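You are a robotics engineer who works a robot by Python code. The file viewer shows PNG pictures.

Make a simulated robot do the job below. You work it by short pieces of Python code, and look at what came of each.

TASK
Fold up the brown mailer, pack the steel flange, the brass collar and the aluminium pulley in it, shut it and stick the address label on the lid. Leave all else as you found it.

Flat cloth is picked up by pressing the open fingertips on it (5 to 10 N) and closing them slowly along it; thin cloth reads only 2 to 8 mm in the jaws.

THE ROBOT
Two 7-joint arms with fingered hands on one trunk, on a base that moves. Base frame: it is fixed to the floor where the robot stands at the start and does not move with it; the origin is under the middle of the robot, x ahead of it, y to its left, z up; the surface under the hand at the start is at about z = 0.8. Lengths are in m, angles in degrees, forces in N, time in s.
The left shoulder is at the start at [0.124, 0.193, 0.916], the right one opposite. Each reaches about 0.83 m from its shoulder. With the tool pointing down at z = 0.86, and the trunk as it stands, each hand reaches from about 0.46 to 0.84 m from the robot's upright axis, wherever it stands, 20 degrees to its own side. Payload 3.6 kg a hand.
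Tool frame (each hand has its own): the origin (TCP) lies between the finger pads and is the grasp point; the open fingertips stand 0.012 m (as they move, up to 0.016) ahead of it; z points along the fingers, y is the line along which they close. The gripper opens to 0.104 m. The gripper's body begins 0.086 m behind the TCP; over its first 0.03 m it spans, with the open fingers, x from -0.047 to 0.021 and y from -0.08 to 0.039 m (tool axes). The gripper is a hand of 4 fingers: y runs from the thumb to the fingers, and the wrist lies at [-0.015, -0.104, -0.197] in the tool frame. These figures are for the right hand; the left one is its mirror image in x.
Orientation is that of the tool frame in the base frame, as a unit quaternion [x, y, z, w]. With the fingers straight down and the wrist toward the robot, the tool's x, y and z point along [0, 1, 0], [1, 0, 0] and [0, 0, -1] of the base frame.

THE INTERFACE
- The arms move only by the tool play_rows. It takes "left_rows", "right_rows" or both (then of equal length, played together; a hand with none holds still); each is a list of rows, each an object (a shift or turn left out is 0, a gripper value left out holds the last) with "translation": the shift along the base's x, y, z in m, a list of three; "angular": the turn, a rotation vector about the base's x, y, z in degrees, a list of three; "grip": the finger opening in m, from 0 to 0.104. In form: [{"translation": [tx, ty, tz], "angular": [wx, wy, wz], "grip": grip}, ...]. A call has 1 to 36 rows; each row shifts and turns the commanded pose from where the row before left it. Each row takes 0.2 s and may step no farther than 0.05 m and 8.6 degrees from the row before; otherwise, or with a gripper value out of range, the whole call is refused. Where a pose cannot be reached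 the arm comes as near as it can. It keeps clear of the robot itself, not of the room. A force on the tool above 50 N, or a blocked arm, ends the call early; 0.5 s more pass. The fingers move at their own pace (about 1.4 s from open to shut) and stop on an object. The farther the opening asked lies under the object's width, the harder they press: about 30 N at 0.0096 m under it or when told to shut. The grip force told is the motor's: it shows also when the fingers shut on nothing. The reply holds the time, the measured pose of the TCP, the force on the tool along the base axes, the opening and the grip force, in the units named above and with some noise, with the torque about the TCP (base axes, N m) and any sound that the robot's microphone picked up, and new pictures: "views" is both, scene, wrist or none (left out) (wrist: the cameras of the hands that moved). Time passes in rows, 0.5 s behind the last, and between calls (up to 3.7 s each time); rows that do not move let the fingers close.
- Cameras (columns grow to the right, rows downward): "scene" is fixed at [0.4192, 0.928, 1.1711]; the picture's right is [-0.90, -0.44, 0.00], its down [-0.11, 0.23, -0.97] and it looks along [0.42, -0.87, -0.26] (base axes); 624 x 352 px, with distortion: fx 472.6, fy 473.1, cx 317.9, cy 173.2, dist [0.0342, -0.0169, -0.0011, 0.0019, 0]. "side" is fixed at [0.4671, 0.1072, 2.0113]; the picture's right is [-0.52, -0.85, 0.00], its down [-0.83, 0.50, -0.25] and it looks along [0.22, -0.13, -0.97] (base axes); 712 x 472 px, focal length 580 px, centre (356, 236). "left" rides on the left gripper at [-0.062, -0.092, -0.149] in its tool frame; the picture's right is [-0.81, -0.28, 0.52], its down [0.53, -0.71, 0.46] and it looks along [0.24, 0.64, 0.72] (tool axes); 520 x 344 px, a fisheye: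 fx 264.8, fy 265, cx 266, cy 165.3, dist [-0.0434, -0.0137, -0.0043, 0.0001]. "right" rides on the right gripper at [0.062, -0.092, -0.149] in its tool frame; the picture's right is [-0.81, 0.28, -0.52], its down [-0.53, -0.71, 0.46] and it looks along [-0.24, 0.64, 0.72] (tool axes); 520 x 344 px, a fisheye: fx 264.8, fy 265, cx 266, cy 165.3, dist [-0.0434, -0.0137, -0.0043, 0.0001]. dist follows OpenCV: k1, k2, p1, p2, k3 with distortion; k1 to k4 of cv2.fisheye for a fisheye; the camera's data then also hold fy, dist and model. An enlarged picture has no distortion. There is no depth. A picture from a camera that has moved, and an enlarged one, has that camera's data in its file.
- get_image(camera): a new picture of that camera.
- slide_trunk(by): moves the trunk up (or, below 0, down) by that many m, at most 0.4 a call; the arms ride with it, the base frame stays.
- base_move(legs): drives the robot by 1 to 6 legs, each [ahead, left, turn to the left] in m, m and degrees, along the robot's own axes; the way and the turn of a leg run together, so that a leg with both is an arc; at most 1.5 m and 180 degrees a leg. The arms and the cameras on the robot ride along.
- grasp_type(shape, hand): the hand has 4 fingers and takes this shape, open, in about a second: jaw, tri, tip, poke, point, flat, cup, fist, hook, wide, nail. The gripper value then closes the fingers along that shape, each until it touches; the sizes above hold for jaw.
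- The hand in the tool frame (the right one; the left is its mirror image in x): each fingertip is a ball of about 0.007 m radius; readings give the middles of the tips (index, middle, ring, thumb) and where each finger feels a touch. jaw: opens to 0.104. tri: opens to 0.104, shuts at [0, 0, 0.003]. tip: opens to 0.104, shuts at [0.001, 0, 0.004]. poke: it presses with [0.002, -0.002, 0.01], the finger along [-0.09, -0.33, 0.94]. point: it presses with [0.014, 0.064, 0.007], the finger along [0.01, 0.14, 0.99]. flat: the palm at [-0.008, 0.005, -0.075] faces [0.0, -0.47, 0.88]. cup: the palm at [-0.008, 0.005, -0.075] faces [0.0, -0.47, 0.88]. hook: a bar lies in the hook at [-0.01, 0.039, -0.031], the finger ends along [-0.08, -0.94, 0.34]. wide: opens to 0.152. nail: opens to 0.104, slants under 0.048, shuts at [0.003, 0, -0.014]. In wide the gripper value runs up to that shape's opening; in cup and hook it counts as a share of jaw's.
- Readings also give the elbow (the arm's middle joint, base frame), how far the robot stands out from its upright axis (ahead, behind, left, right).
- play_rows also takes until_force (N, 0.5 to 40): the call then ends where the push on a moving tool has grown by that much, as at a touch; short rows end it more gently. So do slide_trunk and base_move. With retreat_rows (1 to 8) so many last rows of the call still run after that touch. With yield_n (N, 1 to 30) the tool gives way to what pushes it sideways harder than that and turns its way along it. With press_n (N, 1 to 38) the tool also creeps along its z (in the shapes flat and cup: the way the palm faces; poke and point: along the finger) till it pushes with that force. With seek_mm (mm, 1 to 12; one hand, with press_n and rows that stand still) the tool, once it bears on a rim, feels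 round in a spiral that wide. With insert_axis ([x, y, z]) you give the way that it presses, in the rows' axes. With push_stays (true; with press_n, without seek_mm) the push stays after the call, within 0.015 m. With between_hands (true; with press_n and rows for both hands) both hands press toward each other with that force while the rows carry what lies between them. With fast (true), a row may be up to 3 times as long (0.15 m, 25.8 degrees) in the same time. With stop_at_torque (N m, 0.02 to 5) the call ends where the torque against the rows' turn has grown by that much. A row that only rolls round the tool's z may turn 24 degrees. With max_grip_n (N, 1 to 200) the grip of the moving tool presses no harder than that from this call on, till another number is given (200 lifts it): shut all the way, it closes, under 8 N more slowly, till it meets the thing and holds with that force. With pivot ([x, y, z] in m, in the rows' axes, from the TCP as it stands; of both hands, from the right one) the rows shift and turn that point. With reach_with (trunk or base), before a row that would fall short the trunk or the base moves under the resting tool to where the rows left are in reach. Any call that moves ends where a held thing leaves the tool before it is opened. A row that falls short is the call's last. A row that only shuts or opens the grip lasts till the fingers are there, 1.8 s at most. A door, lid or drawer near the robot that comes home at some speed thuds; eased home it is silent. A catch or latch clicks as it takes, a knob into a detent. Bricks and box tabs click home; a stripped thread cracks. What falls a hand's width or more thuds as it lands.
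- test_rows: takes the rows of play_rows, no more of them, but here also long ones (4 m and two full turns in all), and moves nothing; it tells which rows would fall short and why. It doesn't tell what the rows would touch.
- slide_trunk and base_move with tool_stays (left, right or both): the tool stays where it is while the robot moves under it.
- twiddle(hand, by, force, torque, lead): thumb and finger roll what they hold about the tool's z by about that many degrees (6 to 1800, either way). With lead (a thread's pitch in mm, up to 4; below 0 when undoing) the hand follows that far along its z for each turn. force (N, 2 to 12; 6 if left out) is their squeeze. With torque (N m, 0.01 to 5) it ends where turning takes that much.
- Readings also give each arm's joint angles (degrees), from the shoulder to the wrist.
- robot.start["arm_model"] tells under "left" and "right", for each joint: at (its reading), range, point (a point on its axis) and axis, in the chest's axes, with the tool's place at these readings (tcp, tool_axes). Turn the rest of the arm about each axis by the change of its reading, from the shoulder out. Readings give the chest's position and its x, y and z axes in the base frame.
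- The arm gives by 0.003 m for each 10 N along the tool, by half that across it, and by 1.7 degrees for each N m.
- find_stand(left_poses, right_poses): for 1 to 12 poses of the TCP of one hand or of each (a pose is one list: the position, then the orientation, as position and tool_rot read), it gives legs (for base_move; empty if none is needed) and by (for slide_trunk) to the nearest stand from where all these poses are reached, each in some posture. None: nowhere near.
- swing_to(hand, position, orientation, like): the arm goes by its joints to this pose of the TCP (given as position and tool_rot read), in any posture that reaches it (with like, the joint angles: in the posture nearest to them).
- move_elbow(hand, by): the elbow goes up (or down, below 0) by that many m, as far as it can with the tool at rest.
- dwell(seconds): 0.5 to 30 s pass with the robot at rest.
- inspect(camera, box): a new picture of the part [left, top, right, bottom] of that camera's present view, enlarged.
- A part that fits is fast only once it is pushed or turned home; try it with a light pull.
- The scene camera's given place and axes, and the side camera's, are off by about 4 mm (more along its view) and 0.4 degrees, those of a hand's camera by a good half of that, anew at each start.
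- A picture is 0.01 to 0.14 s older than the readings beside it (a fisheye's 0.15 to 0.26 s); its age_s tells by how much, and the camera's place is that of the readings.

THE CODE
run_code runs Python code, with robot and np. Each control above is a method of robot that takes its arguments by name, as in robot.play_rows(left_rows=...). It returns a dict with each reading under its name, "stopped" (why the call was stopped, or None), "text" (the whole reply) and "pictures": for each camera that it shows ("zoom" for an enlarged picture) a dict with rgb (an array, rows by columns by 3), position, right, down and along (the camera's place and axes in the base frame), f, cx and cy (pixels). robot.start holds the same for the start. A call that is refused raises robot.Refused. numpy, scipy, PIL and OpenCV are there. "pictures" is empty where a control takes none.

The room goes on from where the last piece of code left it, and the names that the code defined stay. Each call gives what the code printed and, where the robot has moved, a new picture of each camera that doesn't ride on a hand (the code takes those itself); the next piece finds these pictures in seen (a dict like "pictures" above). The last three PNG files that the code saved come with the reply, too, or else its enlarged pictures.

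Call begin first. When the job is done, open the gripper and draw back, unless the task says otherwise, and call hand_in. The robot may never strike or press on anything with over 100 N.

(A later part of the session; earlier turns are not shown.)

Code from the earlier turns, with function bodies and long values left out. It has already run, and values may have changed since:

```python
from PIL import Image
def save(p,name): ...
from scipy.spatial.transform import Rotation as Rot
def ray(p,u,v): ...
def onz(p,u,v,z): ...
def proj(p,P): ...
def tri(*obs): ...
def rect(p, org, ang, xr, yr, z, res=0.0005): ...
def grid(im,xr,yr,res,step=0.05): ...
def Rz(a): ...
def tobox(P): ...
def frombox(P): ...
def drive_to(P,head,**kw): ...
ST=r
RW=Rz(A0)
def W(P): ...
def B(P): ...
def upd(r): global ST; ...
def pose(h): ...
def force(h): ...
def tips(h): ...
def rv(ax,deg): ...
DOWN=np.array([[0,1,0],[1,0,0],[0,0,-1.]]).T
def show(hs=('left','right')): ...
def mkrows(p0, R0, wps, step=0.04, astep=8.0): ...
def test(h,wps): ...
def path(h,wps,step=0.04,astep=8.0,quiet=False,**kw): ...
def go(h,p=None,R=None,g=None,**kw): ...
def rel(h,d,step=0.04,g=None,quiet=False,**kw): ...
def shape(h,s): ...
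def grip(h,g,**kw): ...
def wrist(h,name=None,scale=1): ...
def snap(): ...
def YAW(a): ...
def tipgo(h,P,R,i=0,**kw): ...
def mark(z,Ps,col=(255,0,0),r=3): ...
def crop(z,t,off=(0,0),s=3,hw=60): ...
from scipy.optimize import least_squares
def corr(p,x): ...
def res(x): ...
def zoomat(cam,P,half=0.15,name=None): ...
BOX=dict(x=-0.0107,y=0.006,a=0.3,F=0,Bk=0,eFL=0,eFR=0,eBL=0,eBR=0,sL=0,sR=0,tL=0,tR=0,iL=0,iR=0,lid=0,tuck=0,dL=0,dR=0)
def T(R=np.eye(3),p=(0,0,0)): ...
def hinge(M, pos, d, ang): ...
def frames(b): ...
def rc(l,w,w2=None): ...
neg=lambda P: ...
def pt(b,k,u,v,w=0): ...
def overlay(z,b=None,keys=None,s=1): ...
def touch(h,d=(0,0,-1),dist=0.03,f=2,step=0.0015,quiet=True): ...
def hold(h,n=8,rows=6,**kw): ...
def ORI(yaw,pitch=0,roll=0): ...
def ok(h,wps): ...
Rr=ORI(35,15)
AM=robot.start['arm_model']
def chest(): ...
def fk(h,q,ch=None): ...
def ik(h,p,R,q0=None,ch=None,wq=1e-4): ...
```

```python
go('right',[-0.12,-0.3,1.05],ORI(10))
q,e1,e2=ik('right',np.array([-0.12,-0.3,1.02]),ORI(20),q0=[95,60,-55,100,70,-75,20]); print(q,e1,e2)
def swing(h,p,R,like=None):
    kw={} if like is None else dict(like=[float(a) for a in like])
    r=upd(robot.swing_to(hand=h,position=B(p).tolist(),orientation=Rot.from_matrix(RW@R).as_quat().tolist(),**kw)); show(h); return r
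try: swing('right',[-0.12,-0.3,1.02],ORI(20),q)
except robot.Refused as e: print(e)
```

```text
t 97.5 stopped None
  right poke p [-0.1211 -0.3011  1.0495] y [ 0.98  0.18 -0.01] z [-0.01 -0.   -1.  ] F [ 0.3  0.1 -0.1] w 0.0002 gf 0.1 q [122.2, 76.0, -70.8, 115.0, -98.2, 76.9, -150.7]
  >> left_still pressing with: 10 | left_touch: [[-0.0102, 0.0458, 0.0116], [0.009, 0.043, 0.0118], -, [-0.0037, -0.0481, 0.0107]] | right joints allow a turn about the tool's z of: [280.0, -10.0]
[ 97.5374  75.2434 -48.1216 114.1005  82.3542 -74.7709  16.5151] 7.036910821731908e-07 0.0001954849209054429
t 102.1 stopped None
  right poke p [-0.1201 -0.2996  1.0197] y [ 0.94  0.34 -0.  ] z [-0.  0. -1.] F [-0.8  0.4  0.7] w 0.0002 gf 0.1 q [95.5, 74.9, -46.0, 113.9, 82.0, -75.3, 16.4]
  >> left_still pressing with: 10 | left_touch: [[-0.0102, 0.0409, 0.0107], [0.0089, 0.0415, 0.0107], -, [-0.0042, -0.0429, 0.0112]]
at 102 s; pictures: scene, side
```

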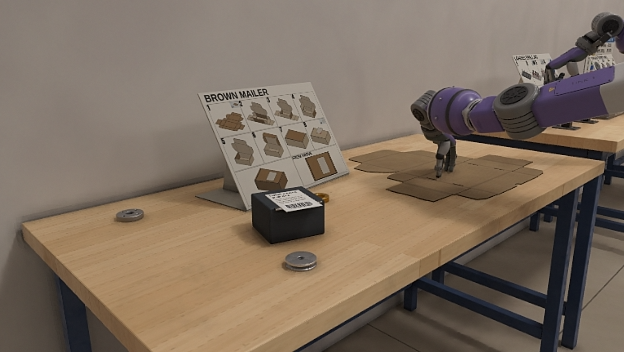

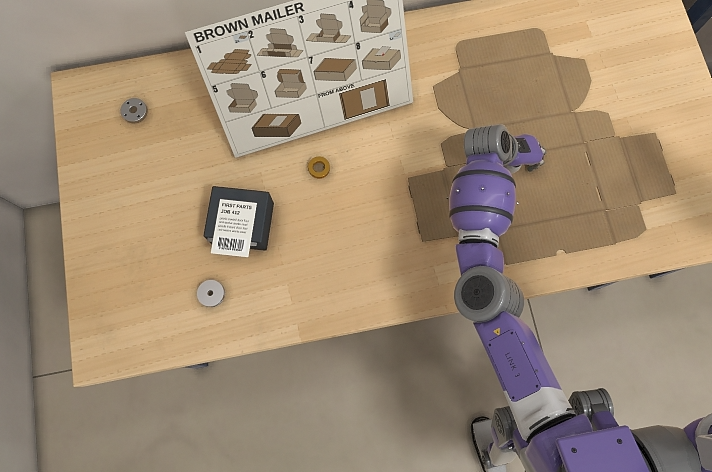

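```python
Rr=ORI(50,10)
def tipfix(h,P,i=0,**kw):
    d=np.array(P)-tips(h)[i]; return rel(h,d,quiet=True,**kw)
if ok('right',[([-0.12,-0.2,0.92],Rr),([-0.19,-0.06,0.86],Rr),([-0.19,-0.05,0.81],None)]):
    path('right',[([-0.12,-0.2,0.92],Rr),([-0.19,-0.06,0.85],Rr)]); upd(robot.dwell(seconds=0.5))
    tipfix('right',[-0.185,-0.045,0.817])
    touch('right',f=1.5,step=0.001,dist=0.02); show('right'); print(tips('right')[0])
    touch('right',d=(1,0,0),f=2.5,step=0.001,dist=0.02); show('right'); print(tips('right')[0])
wrist('right','a.png',2); zoomat('scene',[-0.16,-0.04,0.83],0.12,'b.png')
```

```text
every row is in reach
t 104.4 stopped None
  right poke p [-0.1903 -0.0605  0.8515] y [0.63 0.76 0.18] z [ 0.12  0.13 -0.98] F [0.5 0.7 0. ] w 0.0002 gf 0.1 q [71.9, 53.8, -59.1, 131.8, 46.7, -54.8, 21.6]
  >> left_still pressing with: 10 | left_touch: [[-0.01, 0.0396, 0.0113], [0.0092, 0.041, 0.0111], -, [-0.0043, -0.0436, 0.0107]] | right joints allow a turn about the tool's z of: [70.0, -210.0]
t 108.2 stopped stopped in row 11 (right hand): the force on the tool changed by as much as was asked; the commanded pose now lies on the row's line, as far along as the tool got
  right poke p [-0.1831 -0.0474  0.8108] y [0.63 0.76 0.18] z [ 0.12  0.13 -0.98] F [-0.6 -0.2 -0.7] w 0.0002 gf 0.1 q [68.2, 50.0, -61.4, 126.3, 41.6, -51.2, 20.0]
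  >> left_still pressing with: 10 | left_touch: [[-0.0096, 0.04, 0.011], [0.009, 0.0411, 0.0115], -, [-0.004, -0.0438, 0.0114]] | right joints allow a turn about the tool's z of: [120.0, -210.0] | stopped in row 11 (right hand): the force on the tool changed by as much as was asked; the commanded pose now lies on the row's line, as far along as the tool got
[-0.1844 -0.0467  0.8073]
t 111.6 stopped stopped in row 14 (right hand): the force on the tool changed by as much as was asked; the commanded pose now lies on the row's line, as far along as the tool got
  right poke p [-0.1727 -0.0471  0.8108] y [0.63 0.76 0.18] z [ 0.12  0.13 -0.98] F [-0.8 -0.5  2.3] w 0.0002 gf 0.2 q [69.3, 49.1, -61.3, 124.1, 43.2, -50.8, 18.5]
  >> left_still pressing with: 10 | left_touch: [[-0.0095, 0.0405, 0.0114], [0.0092, 0.0413, 0.0108], -, [-0.0043, -0.0439, 0.0112]] | right_touch: [[0.0011, 0.0046, 0.01], -, -, -] | right joints allow a turn about the tool's z of: [120.0, -210.0] | stopped in row 14 (right hand): the force on the tool changed by as much as was asked; the commanded pose now lies on the row's line, as far along as the tool got
[-0.1727 -0.044   0.8082]
at 112 s; pictures: scene, side, a.png, b.png
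```

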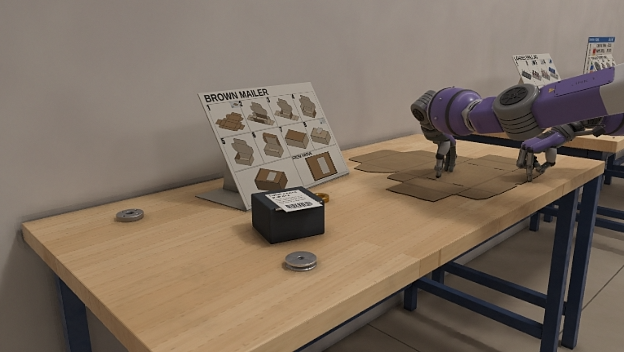

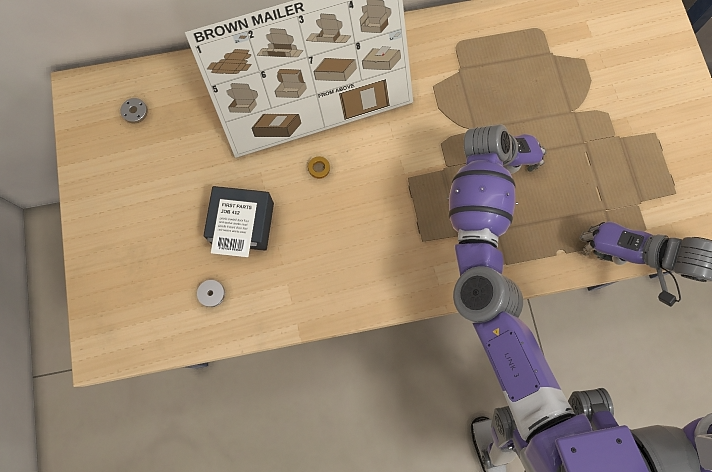

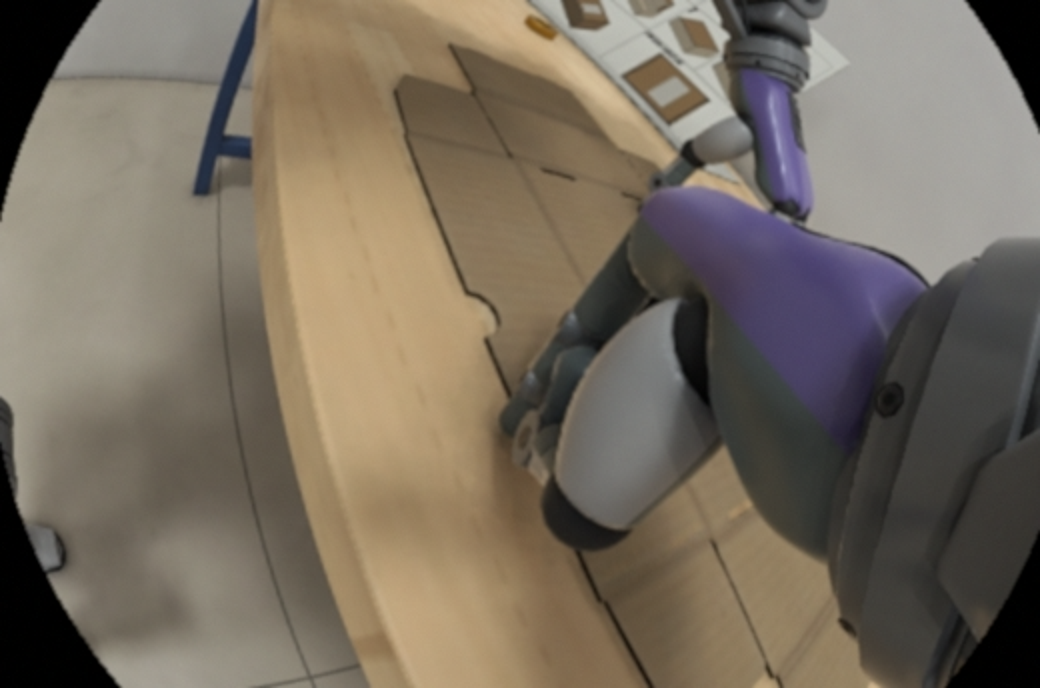

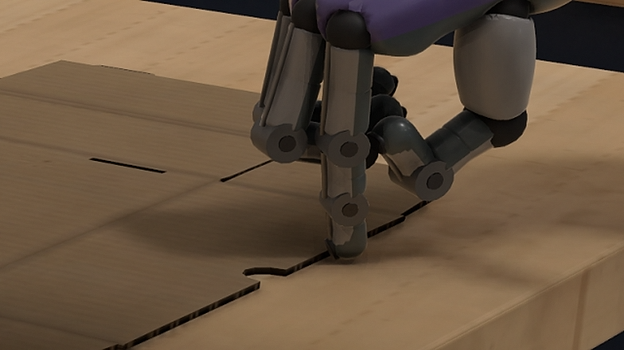

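```python
def still(h,n=4):
    upd(robot.play_rows(**{h+'_rows':[{}]*n})); print('meanF',RW.T@np.array(ST.get(h+'_mean force',ST[h+'_contact_force'])),'tip',tips(h)[0],'tool tip',ST[h+'_fingertips'][0],ST.get(h+'_touch'))
still('right')
rel('right',[0.002,0,-0.0005],quiet=True); still('right')
rel('right',[0.003,0,0.012],step=0.002,quiet=True); still('right')
zoomat('scene',[-0.16,-0.04,0.83],0.12,'b.png')
```

```text
meanF [-0.9616 -0.3692  2.21  ] tip [-0.1727 -0.0439  0.8082] tool tip [0.002, 0.0019, 0.003] [[0.0001, 0.0031, 0.0104], None, None, None]
meanF [-0.7555 -0.2924  0.46  ] tip [-0.1742 -0.0474  0.8074] tool tip [0.0024, -0.0021, 0.002] [[-0.0013, 0.0017, 0.0066], None, None, None]
meanF [-0.1194 -0.0232 -0.08  ] tip [-0.168  -0.0443  0.8185] tool tip [0.002, 0.0001, 0.0036] None
at 117 s; pictures: scene, side, b.png
```

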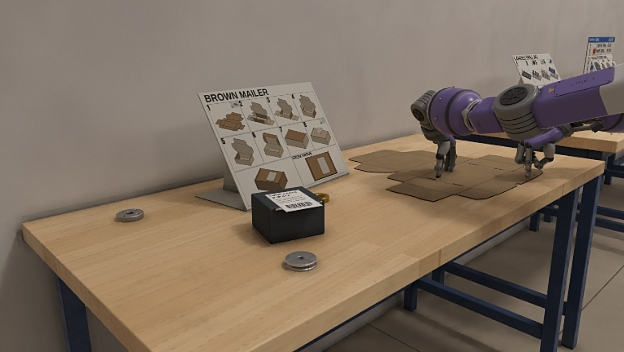

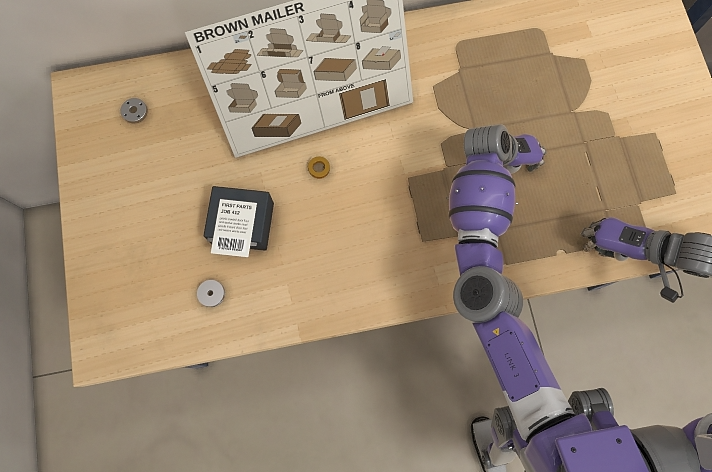

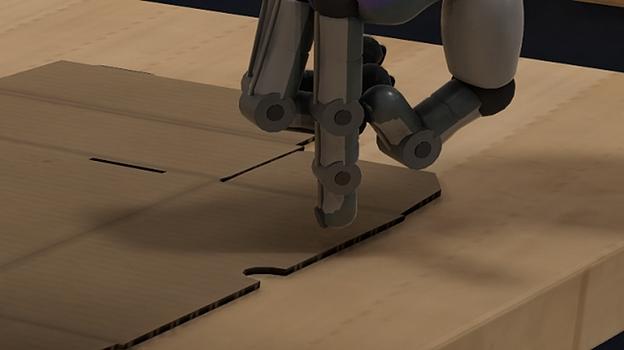

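```python
rel('right',[-0.01,-0.02,0.06],quiet=True)
shape('right','jaw'); upd(robot.dwell(seconds=1)); print(ST['right_fingertips'])
Rr=ORI(5,8)
tipgo('right',[-0.187,-0.07,0.84],Rr,i=3); upd(robot.dwell(seconds=0.5))
tipfix('right',[-0.185,-0.07,0.817],i=3)
touch('right',f=1.5,step=0.001,dist=0.02); print(tips('right'))
def still(h,n=4,i=0):
    upd(robot.play_rows(**{h+'_rows':[{}]*n})); print('meanF',(RW.T@np.array(ST.get(h+'_mean force',ST[h+'_contact_force']))).round(2),'tip',tips(h)[i],'tool tip',ST[h+'_fingertips'][i],ST.get(h+'_touch'),ST['stopped'] or '')
still('right',i=3)
touch('right',d=(1,0,0),f=3,step=0.001,dist=0.02); still('right',i=3)
zoomat('scene',[-0.16,-0.04,0.83],0.12,'b.png')
```

```text
right jaw [[0.0055, 0.0547, 0.0039], [-0.0112, 0.0545, 0.0056], [-0.0267, 0.051, 0.0028], [0.0004, -0.0576, 0.002]]
[[0.0055, 0.0547, 0.0039], [-0.0108, 0.0586, 0.0047], [-0.0279, 0.0591, 0.0001], [-0.0001, -0.0593, 0.0004]]
t 121.6 stopped None
  right jaw p [-0.1303 -0.0651  0.8476] y [0.99 0.09 0.14] z [ 0.14  0.01 -0.99] F [0.  0.2 0.1] w 0.0959 gf 0.2 q [70.8, 34.5, -57.8, 126.5, 15.6, -90.7, 60.5]
  >> left_still pressing with: 10 | left_touch: [[-0.0102, 0.0412, 0.0106], [0.0094, 0.041, 0.0106], -, [-0.0035, -0.044, 0.0111]] | right joints allow a turn about the tool's z of: [30.0, -240.0]
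[[-0.0714 -0.0542  0.8188]
 [-0.066  -0.0701  0.8185]
 [-0.0652 -0.0865  0.8225]
 [-0.1839 -0.0701  0.8072]]
meanF [-0.15 -0.2   0.97] tip [-0.1812 -0.0674  0.8063] tool tip [0.0013, -0.0565, 0.0021] [None, None, None, [0.0038, -0.0632, 0.0075]] 
meanF [-1.18 -0.15  1.13] tip [-0.1695 -0.0698  0.8082] tool tip [0.0004, -0.0565, 0.0019] [None, None, None, [-0.0005, -0.054, 0.0072]]
at 132 s; pictures: scene, side, b.png
```

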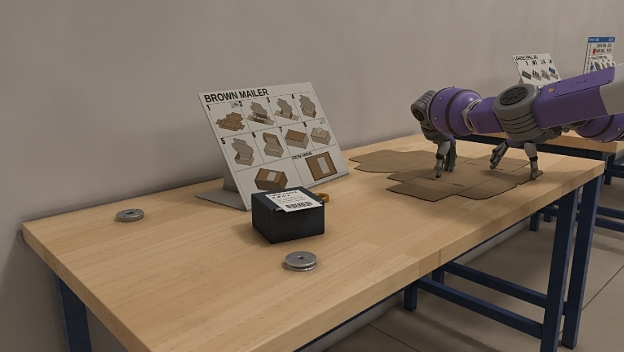

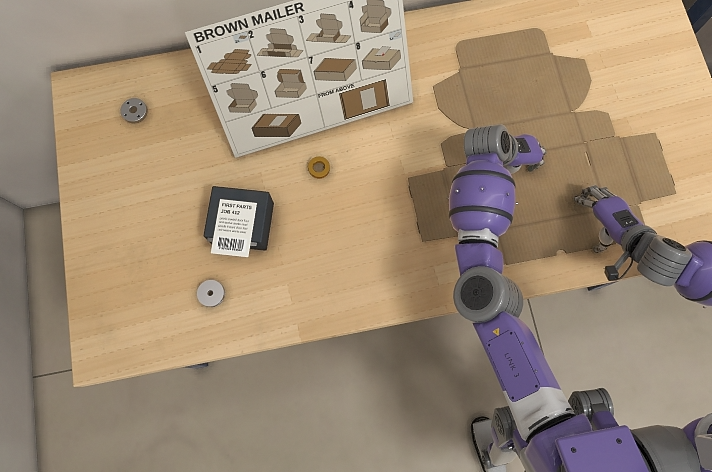

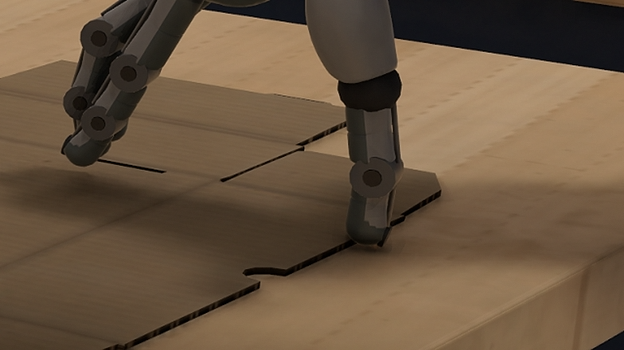

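```python
for k in range(3):
    rel('right',[0.002,0,-0.0003],quiet=True); still('right',i=3)
zoomat('scene',[-0.165,-0.07,0.82],0.06,'b.png')
```

```text
meanF [-2.11 -0.2   2.15] tip [-0.1692 -0.0693  0.809 ] tool tip [0.0005, -0.0582, 0.0012] [None, None, None, [0.0, -0.0561, 0.0073]] 
meanF [-3.04 -0.2   3.76] tip [-0.1681 -0.0686  0.8086] tool tip [0.0003, -0.0575, 0.0015] [None, None, None, [0.0002, -0.0573, 0.0073]] 
meanF [-2.65 -0.19  4.64] tip [-0.1645 -0.0676  0.8101] tool tip [0.0006, -0.0581, 0.0012] [None, None, None, [-0.0002, -0.0592, 0.0074]]
at 139 s; pictures: scene, side, b.png
```

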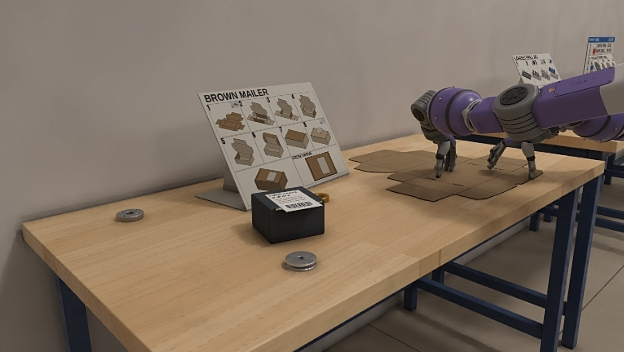

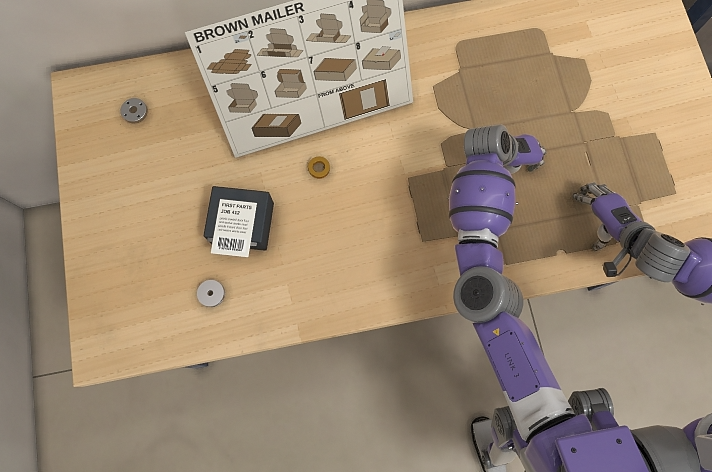

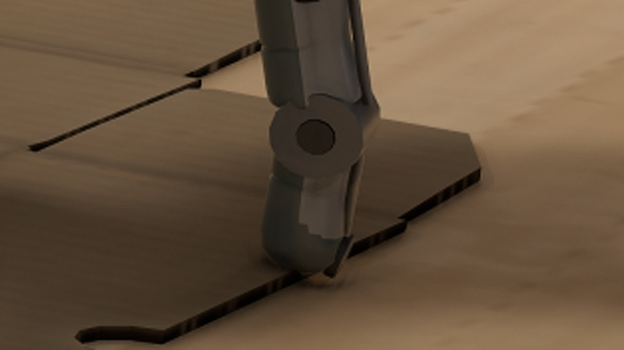

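```python
rel('right',[0,0,0.05],quiet=True)
shape('right','nail'); grip('right',0.042); upd(robot.dwell(seconds=1)); print(ST['right_fingertips'])
Rr=ORI(5,5)
tipgo('right',[-0.187,-0.07,0.83],Rr,i=3); upd(robot.dwell(seconds=0.5))
tipfix('right',[-0.183,-0.07,0.817],i=3)
touch('right',f=2,step=0.001,dist=0.02); print(tips('right')); still('right',i=3)
zoomat('scene',[-0.155,-0.07,0.82],0.07,'b.png')
```

```text
right nail [[0.0008, 0.0574, 0.0022], [-0.0093, -0.0041, -0.0431], [-0.0252, -0.0071, -0.0534], [0.0014, -0.059, 0.0018]]
right w 0.045 gf 0.0 [[0.0014, 0.0273, -0.014], [-0.0095, -0.0036, -0.0471], [-0.0258, -0.0075, -0.0563], [0.0007, -0.0307, -0.0131]]
[[0.0028, 0.0279, -0.0139], [-0.0088, -0.0041, -0.047], [-0.0246, -0.0066, -0.056], [0.0023, -0.029, -0.0137]]
t 146.1 stopped None
  right nail p [-0.1582 -0.0714  0.8189] y [0.99 0.09 0.1 ] z [ 0.09  0.01 -1.  ] F [0.4 1.1 0.3] w 0.0415 gf 0.1 q [66.8, 36.8, -59.8, 128.8, 13.6, -89.8, 62.7]
  >> left_still pressing with: 10 | left_touch: [[-0.0101, 0.0409, 0.0111], [0.0081, 0.041, 0.0112], -, [-0.0038, -0.045, 0.0111]] | right joints allow a turn about the tool's z of: [30.0, -250.0]
[[-0.1251 -0.0631  0.813 ]
 [-0.1589 -0.0778  0.8429]
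 [-0.1609 -0.0939  0.8515]
 [-0.1817 -0.0708  0.8086]]
meanF [-0.35  0.21 -0.14] tip [-0.1817 -0.0708  0.8086] tool tip [0.0, -0.0293, -0.0149] None
at 151 s; pictures: scene, side, b.png
```

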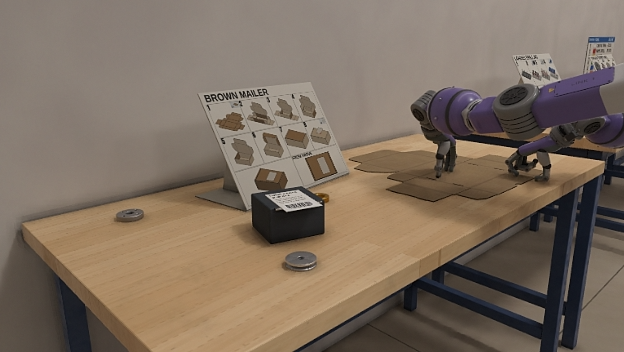

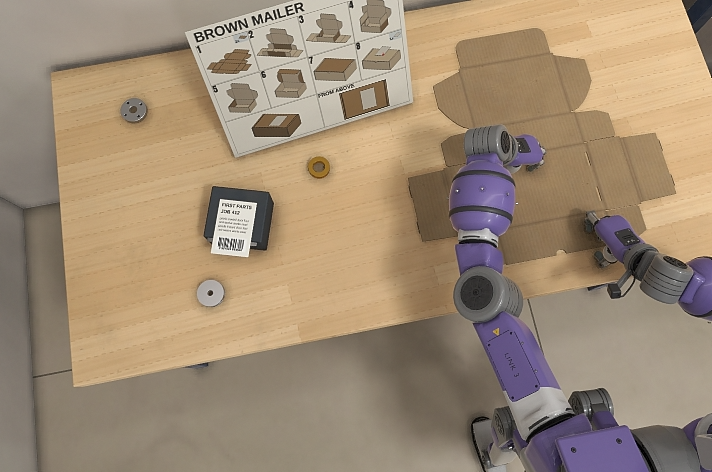

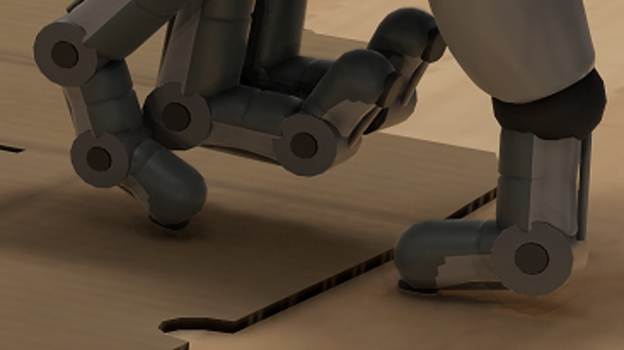

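```python
rel('right',[0,0,-0.001],quiet=True); still('right',i=3)
rel('right',[0.005,0,0],step=0.001,quiet=True); still('right',i=3)
ims=[]
for k in range(4):
    rel('right',[0.0025,0,0],step=0.001,quiet=True); still('right',i=3)
    ims.append(zoomat('scene',[-0.165,-0.07,0.81],0.05)['rgb'])
def tile(ims,name,n=2):
    while len(ims)%n: ims=ims+[np.zeros_like(ims[0])]
    Image.fromarray(np.vstack([np.hstack(ims[i:i+n]) for i in range(0,len(ims),n)])).save(name)
tile(ims,'a.png')
```

```text
meanF [-0.33  0.36  0.84] tip [-0.1821 -0.0723  0.8074] tool tip [0.0, -0.0293, -0.0149] [None, None, None, [-0.0029, -0.031, -0.0072]] 
meanF [-1.28 -0.27  3.4 ] tip [-0.1764 -0.0682  0.8074] tool tip [0.0017, -0.0294, -0.0144] [None, None, None, [-0.0022, -0.0305, -0.0071]] 
meanF [-0.06  0.38  2.48] tip [-0.1753 -0.0686  0.8082] tool tip [0.0009, -0.0288, -0.015] [None, None, None, [-0.0023, -0.0311, -0.0066]] 
meanF [-3.49 -1.14  4.09] tip [-0.1724 -0.0687  0.807 ] tool tip [0.0009, -0.0291, -0.0146] [None, None, None, [-0.0036, -0.0282, -0.0073]] 
meanF [-4.99 -1.02  3.42] tip [-0.1702 -0.0691  0.8074] tool tip [0.0019, -0.0287, -0.0147] [None, None, None, [-0.0021, -0.0279, -0.0069]] 
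meanF [-6.32 -1.64  3.54] tip [-0.1686 -0.0693  0.8075] tool tip [0.0029, -0.029, -0.0152] [None, None, None, [-0.0025, -0.026, -0.0068]]
at 162 s; pictures: scene, side, a.png
```

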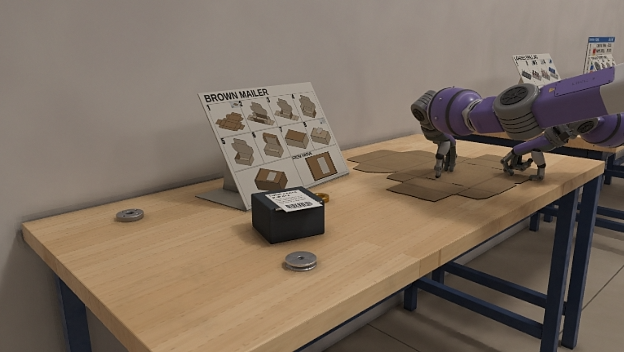

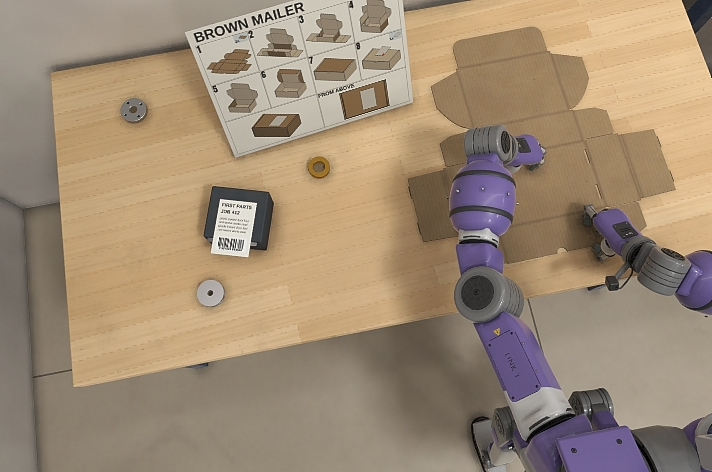

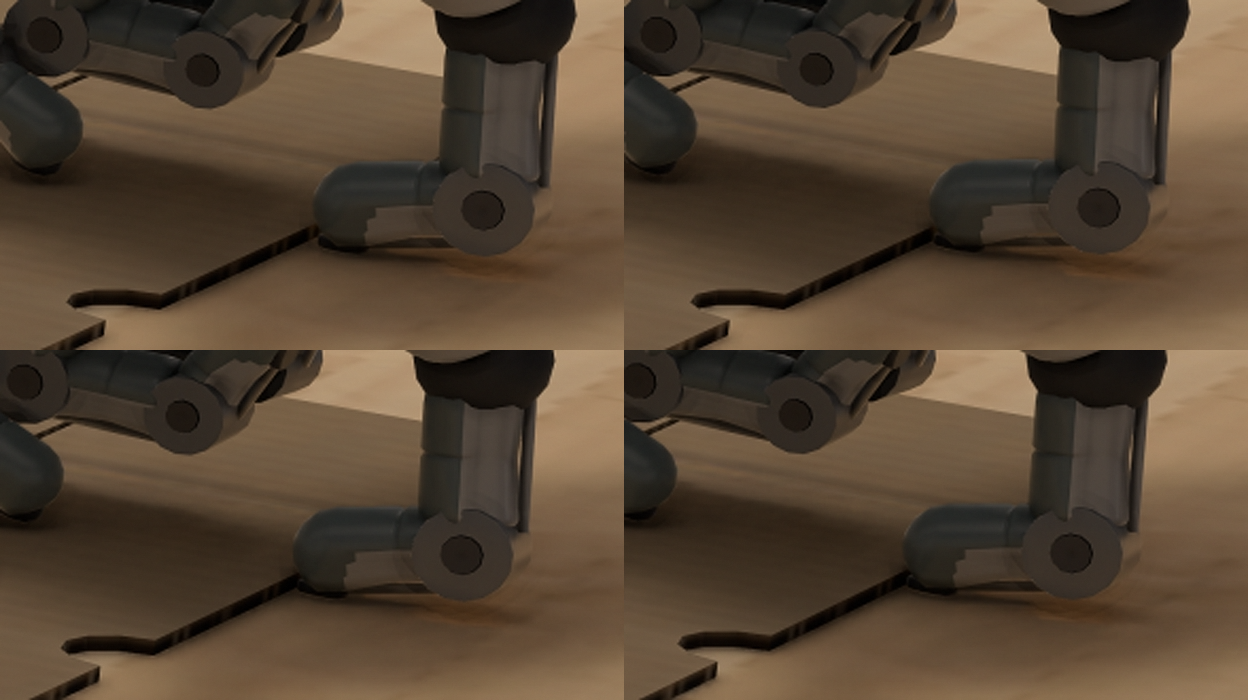

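```python
rel('right',[0.0005,0,0.005],step=0.001,quiet=True); still('right',i=3)
a=zoomat('scene',[-0.155,-0.07,0.82],0.07)['rgb']
rel('right',[0.002,0,0.01],step=0.002,quiet=True); still('right',i=3)
b=zoomat('scene',[-0.155,-0.07,0.82],0.07)['rgb']
tile([a,b],'a.png')
```

```text
meanF [-4.29 -1.91 -0.38] tip [-0.1667 -0.0684  0.8102] tool tip [0.0026, -0.0296, -0.0153] [None, None, None, [-0.0002, -0.0242, -0.007]] 
meanF [-0.1   0.1  -0.14] tip [-0.1624 -0.069   0.8222] tool tip [0.0014, -0.0276, -0.0146] None
at 167 s; pictures: scene, side, a.png
```

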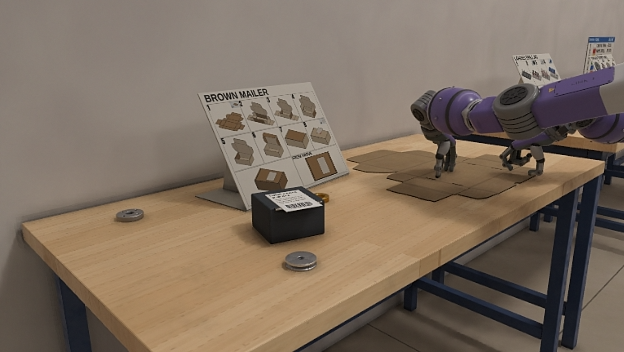

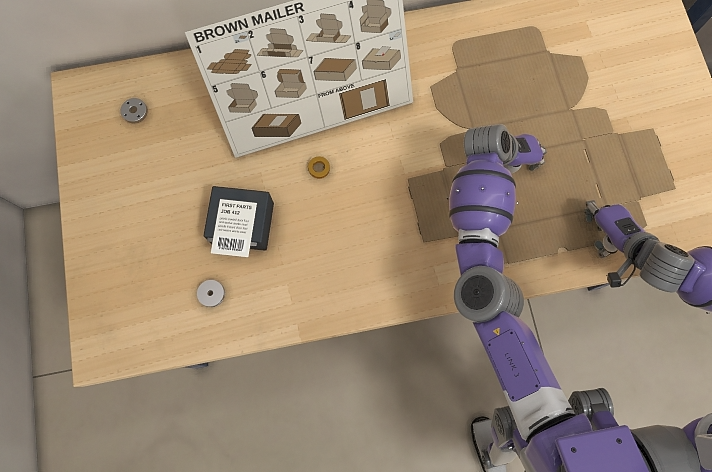

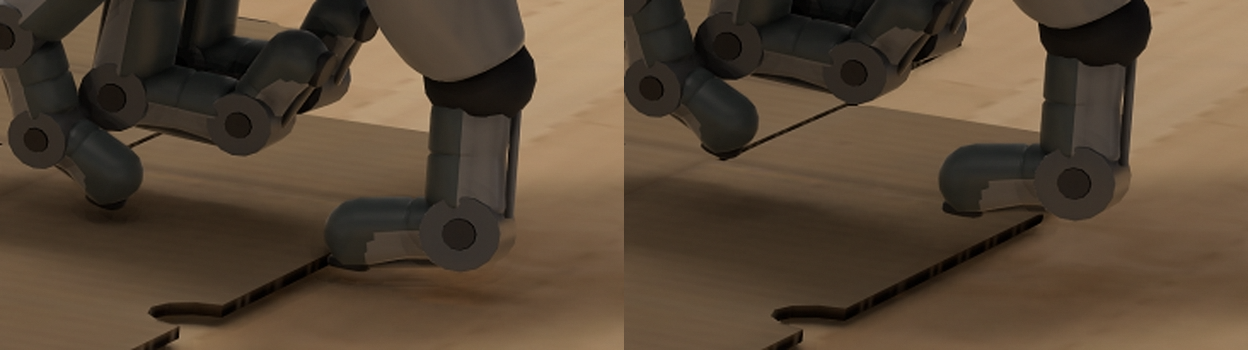

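```python
path('right',[([-0.14,-0.12,0.88],None),([-0.12,-0.33,0.97],ORI(20))],quiet=True)
rel('left',[-0.04,0,0],step=0.004,press_n=5)
print(force('left'))
Image.fromarray(overlay(zoomat('side',[0.03,0,0.8],0.42),s=1)).save('a.png')
```

```text
t 172.6 stopped None
  left jaw p [-0.0094  0.0608  0.8155] y [ 0.17 -0.99  0.  ] z [ 0. -0. -1.] F [ 1.8 -0.3  5.2] w 0.0666 gf 0.1 q [90.4, 21.7, -54.2, 61.2, 84.0, -72.1, -54.4]
  >> left_touch: [[-0.0104, 0.0453, 0.0112], [0.0083, 0.0423, 0.01], -, [-0.0045, -0.047, 0.0107]] | left joints allow a turn about the tool's z of: [30.0, -180.0]
[ 1.8136 -0.2843  5.2   ]
at 173 s; pictures: scene, side, a.png
```

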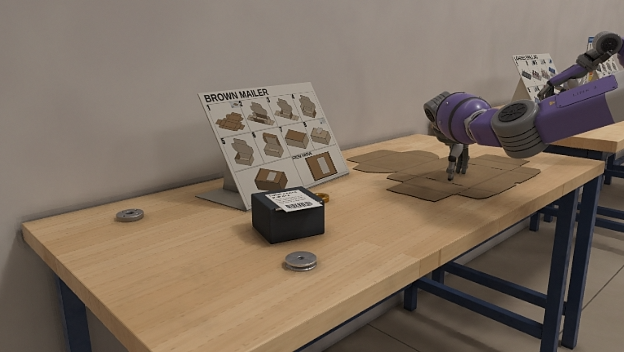

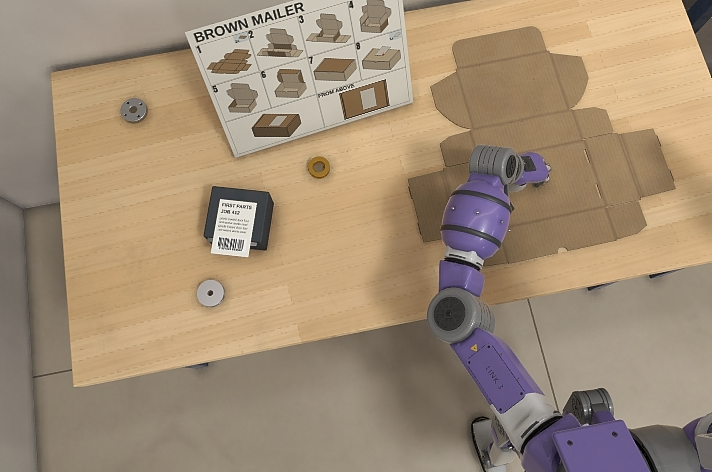

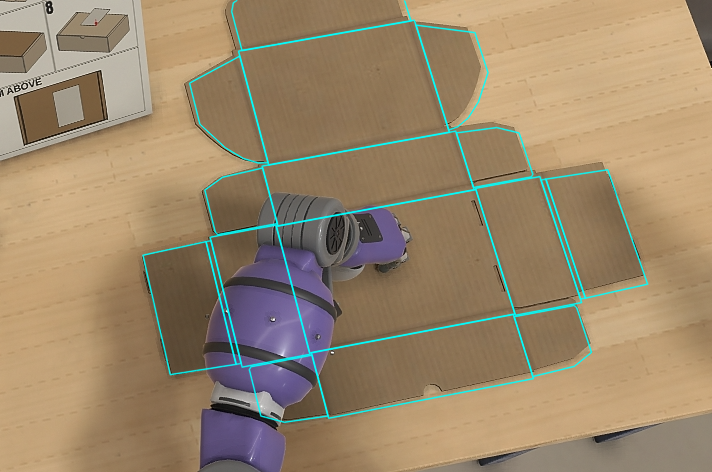

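```python
rel('left',[0,0,0.08],quiet=True)
shape('left','poke'); shape('right','poke')
def both(wl,wr,step=0.04,astep=8.0,quiet=False,**kw):
    rl=mkrows(*pose('left'),wl,step,astep); rr=mkrows(*pose('right'),wr,step,astep); n=max(len(rl),len(rr))
    rl+=[{}]*(n-len(rl)); rr+=[{}]*(n-len(rr))
    for i in range(0,n,36):
        r=upd(robot.play_rows(left_rows=rl[i:i+36],right_rows=rr[i:i+36],**kw))
        if r['stopped']: break
    if not quiet: show()
    return r
def relboth(dl,dr,n,quiet=False,**kw):
    rl=[{'translation':(RW@np.array(dl,float)/n).tolist()}]*n; rr=[{'translation':(RW@np.array(dr,float)/n).tolist()}]*n
    r=upd(robot.play_rows(left_rows=rl,right_rows=rr,**kw))
    if not quiet: show()
    return r
a=ok('left',[([0.085,0.25,0.89],ORI(-10)),([0.085,0.25,0.81],None),([-0.06,0.25,0.81],None)])
b=ok('right',[([0.092,-0.24,0.89],ORI(10)),([0.092,-0.24,0.81],None),([-0.06,-0.24,0.81],None)])
if a and b:
    both([([0.08,0.25,0.89],ORI(-10)),([0.08,0.25,0.825],None)],[([0.09,-0.24,0.89],ORI(10)),([0.09,-0.24,0.825],None)])
    for h in ('left','right'):
        touch(h,f=2,step=0.001,dist=0.025); still(h)
```

```text
left poke [[-0.0019, 0.0041, 0.0036], [0.0084, -0.0027, -0.0449], [0.024, -0.0072, -0.0519], [-0.0123, -0.0001, -0.0383]]
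right poke [[0.0014, 0.0019, 0.003], [-0.0087, -0.0034, -0.0433], [-0.0249, -0.0076, -0.0528], [0.0105, 0.0015, -0.0384]]
every row is in reach
every row is in reach
t 179.9 stopped None
  left poke p [0.08   0.251  0.8254] y [ 0.98 -0.18  0.  ] z [ 0. -0. -1.] F [-1.2 -0.5 -0.7] w 0.0003 gf 0.1 q [90.0, 35.0, -52.6, 62.6, 53.8, -57.4, 10.2]
  right poke p [ 0.0891 -0.2413  0.8262] y [ 0.98  0.18 -0.  ] z [-0.    0.01 -1.  ] F [-0.8 -0.7  0.2] w 0.0 gf 0.0 q [89.4, 30.1, -46.7, 58.4, 50.1, -59.5, 6.5]
  >> left joints allow a turn about the tool's z of: [40.0, -80.0] | right joints allow a turn about the tool's z of: [80.0, -30.0]
meanF [-0.13  0.32  0.32] tip [0.0795 0.2498 0.8082] tool tip [-0.0016, 0.0001, 0.0031] [[-0.0051, 0.0032, 0.0105], None, None, None] 
meanF [0.01 0.22 0.18] tip [ 0.0879 -0.2379  0.808 ] tool tip [0.0025, -0.0002, 0.003] None
at 190 s; pictures: scene, side
```

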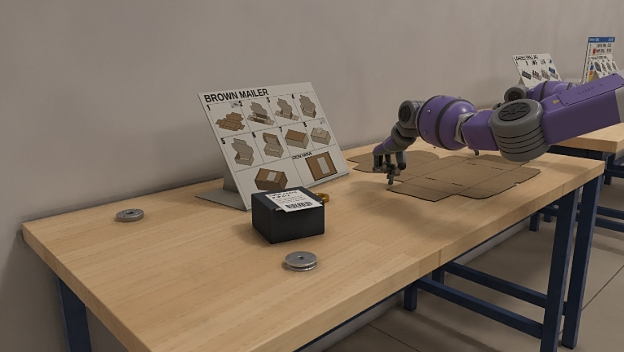

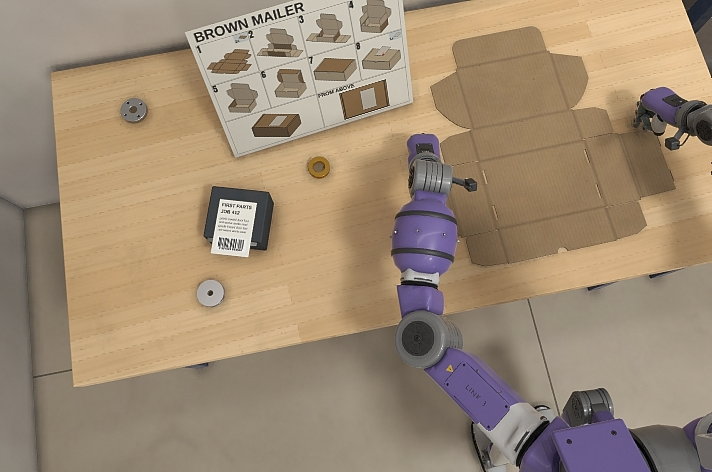

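```python
relboth([-0.04,0,-0.0006],[-0.048,0,-0.0006],12,quiet=True); still('left'); still('right')
z=zoomat('side',[0.0,0,0.8],0.42); Image.fromarray(overlay(z)).save('a.png')
```

```text
meanF [ 1.07 -0.34  2.1 ] tip [0.0404 0.2498 0.8097] tool tip [-0.0021, 0.0004, 0.0024] [[-0.0033, 0.001, 0.0102], None, None, None] 
meanF [ 0.95 -0.03  2.43] tip [ 0.0407 -0.2392  0.8075] tool tip [0.0025, 0.0003, 0.003] [[0.0031, -0.0011, 0.0089], None, None, None]
at 195 s; pictures: scene, side, a.png
```

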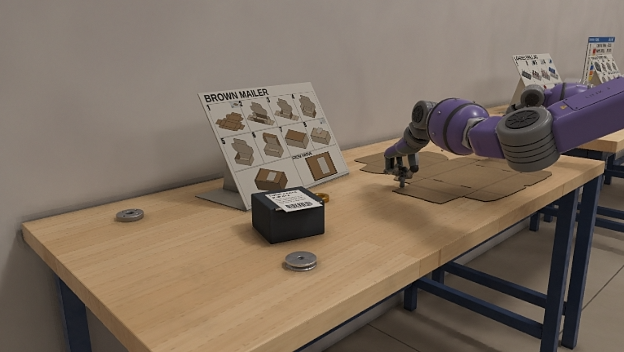

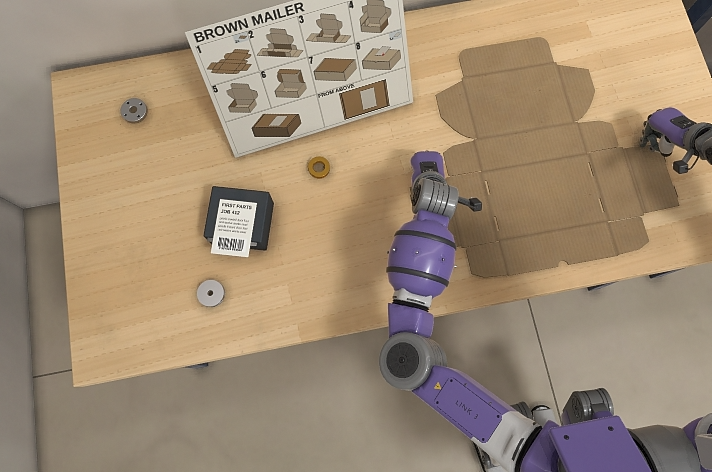

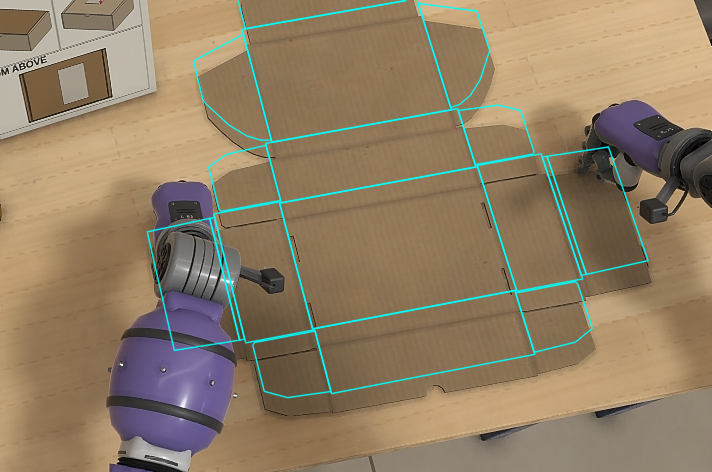

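```python
relboth([-0.03,0,0],[-0.03,0,0],10,quiet=True); still('left'); still('right')
z=zoomat('scene',tips('left')[0],0.08,'b.png')
BOX.update(x=-0.066,a=0)
z=zoomat('side',[0.0,0,0.8],0.42); Image.fromarray(overlay(z)).save('a.png')
```

```text
meanF [ 0.68 -0.04  1.6 ] tip [0.0084 0.2481 0.8097] tool tip [-0.0031, -0.0016, 0.0017] [[-0.0028, -0.0014, 0.0088], None, None, None] 
meanF [ 0.37 -0.28  2.11] tip [ 0.0127 -0.2397  0.8072] tool tip [0.0018, 0.0006, 0.0035] [[0.0033, -0.001, 0.0087], None, None, None]
at 200 s; pictures: scene, side, b.png, a.png
```

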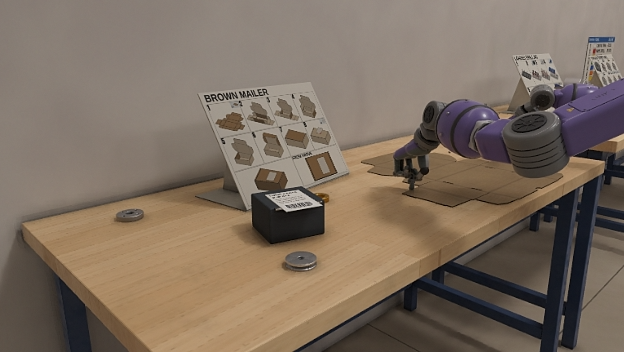

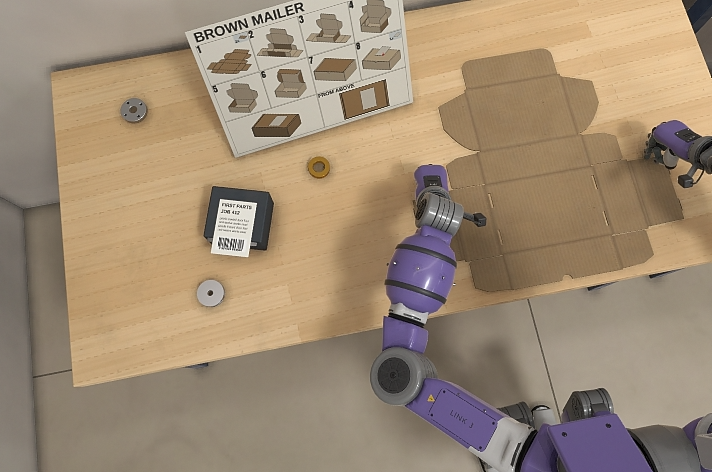

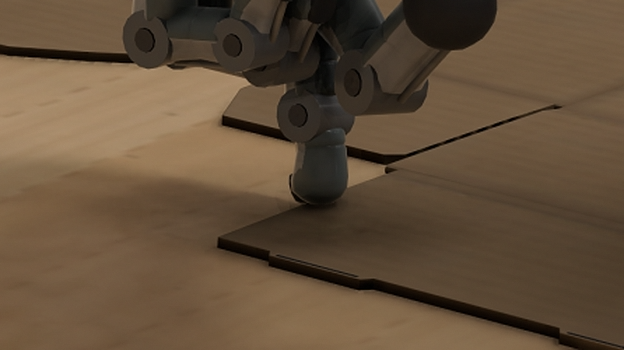

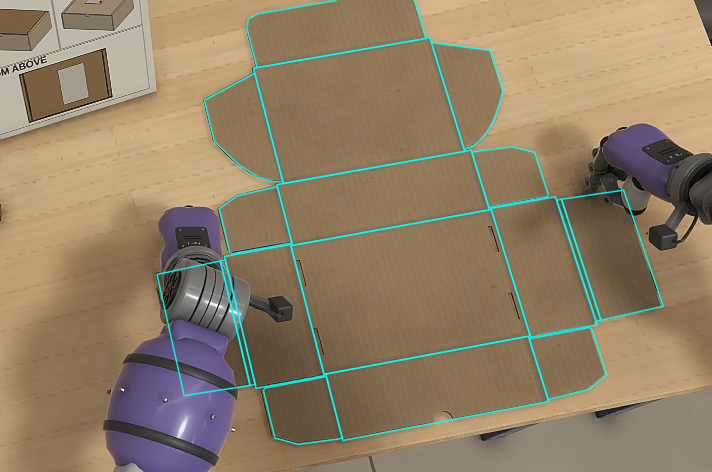

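```python
rel('left',[0.004,0,-0.0005],quiet=True); still('left')
relboth([-0.073,0,0],[-0.07,0,0],22,quiet=True); still('left'); still('right')
relboth([0.005,0,0.06],[0.005,0,0.06],3,quiet=True)
BOX.update(x=-0.136,a=0)
z=zoomat('side',[-0.05,0,0.8],0.42); Image.fromarray(overlay(z,s=2)).save('a.png')
```

```text
meanF [ 0.24 -0.13  0.22] tip [0.013  0.2478 0.8084] tool tip [-0.0026, -0.0012, 0.0022] [[-0.0024, -0.0037, 0.0079], None, None, None] 
meanF [ 0.4  -0.16  2.97] tip [-0.0607  0.2498  0.8087] tool tip [-0.0026, -0.0009, 0.0017] [[-0.0033, 0.0001, 0.0087], None, None, None] 
meanF [-0.37  0.08  1.76] tip [-0.0614 -0.2396  0.8088] tool tip [0.0026, -0.0013, 0.0024] [[0.0027, -0.0008, 0.009], None, None, None]
at 210 s; pictures: scene, side, a.png
```

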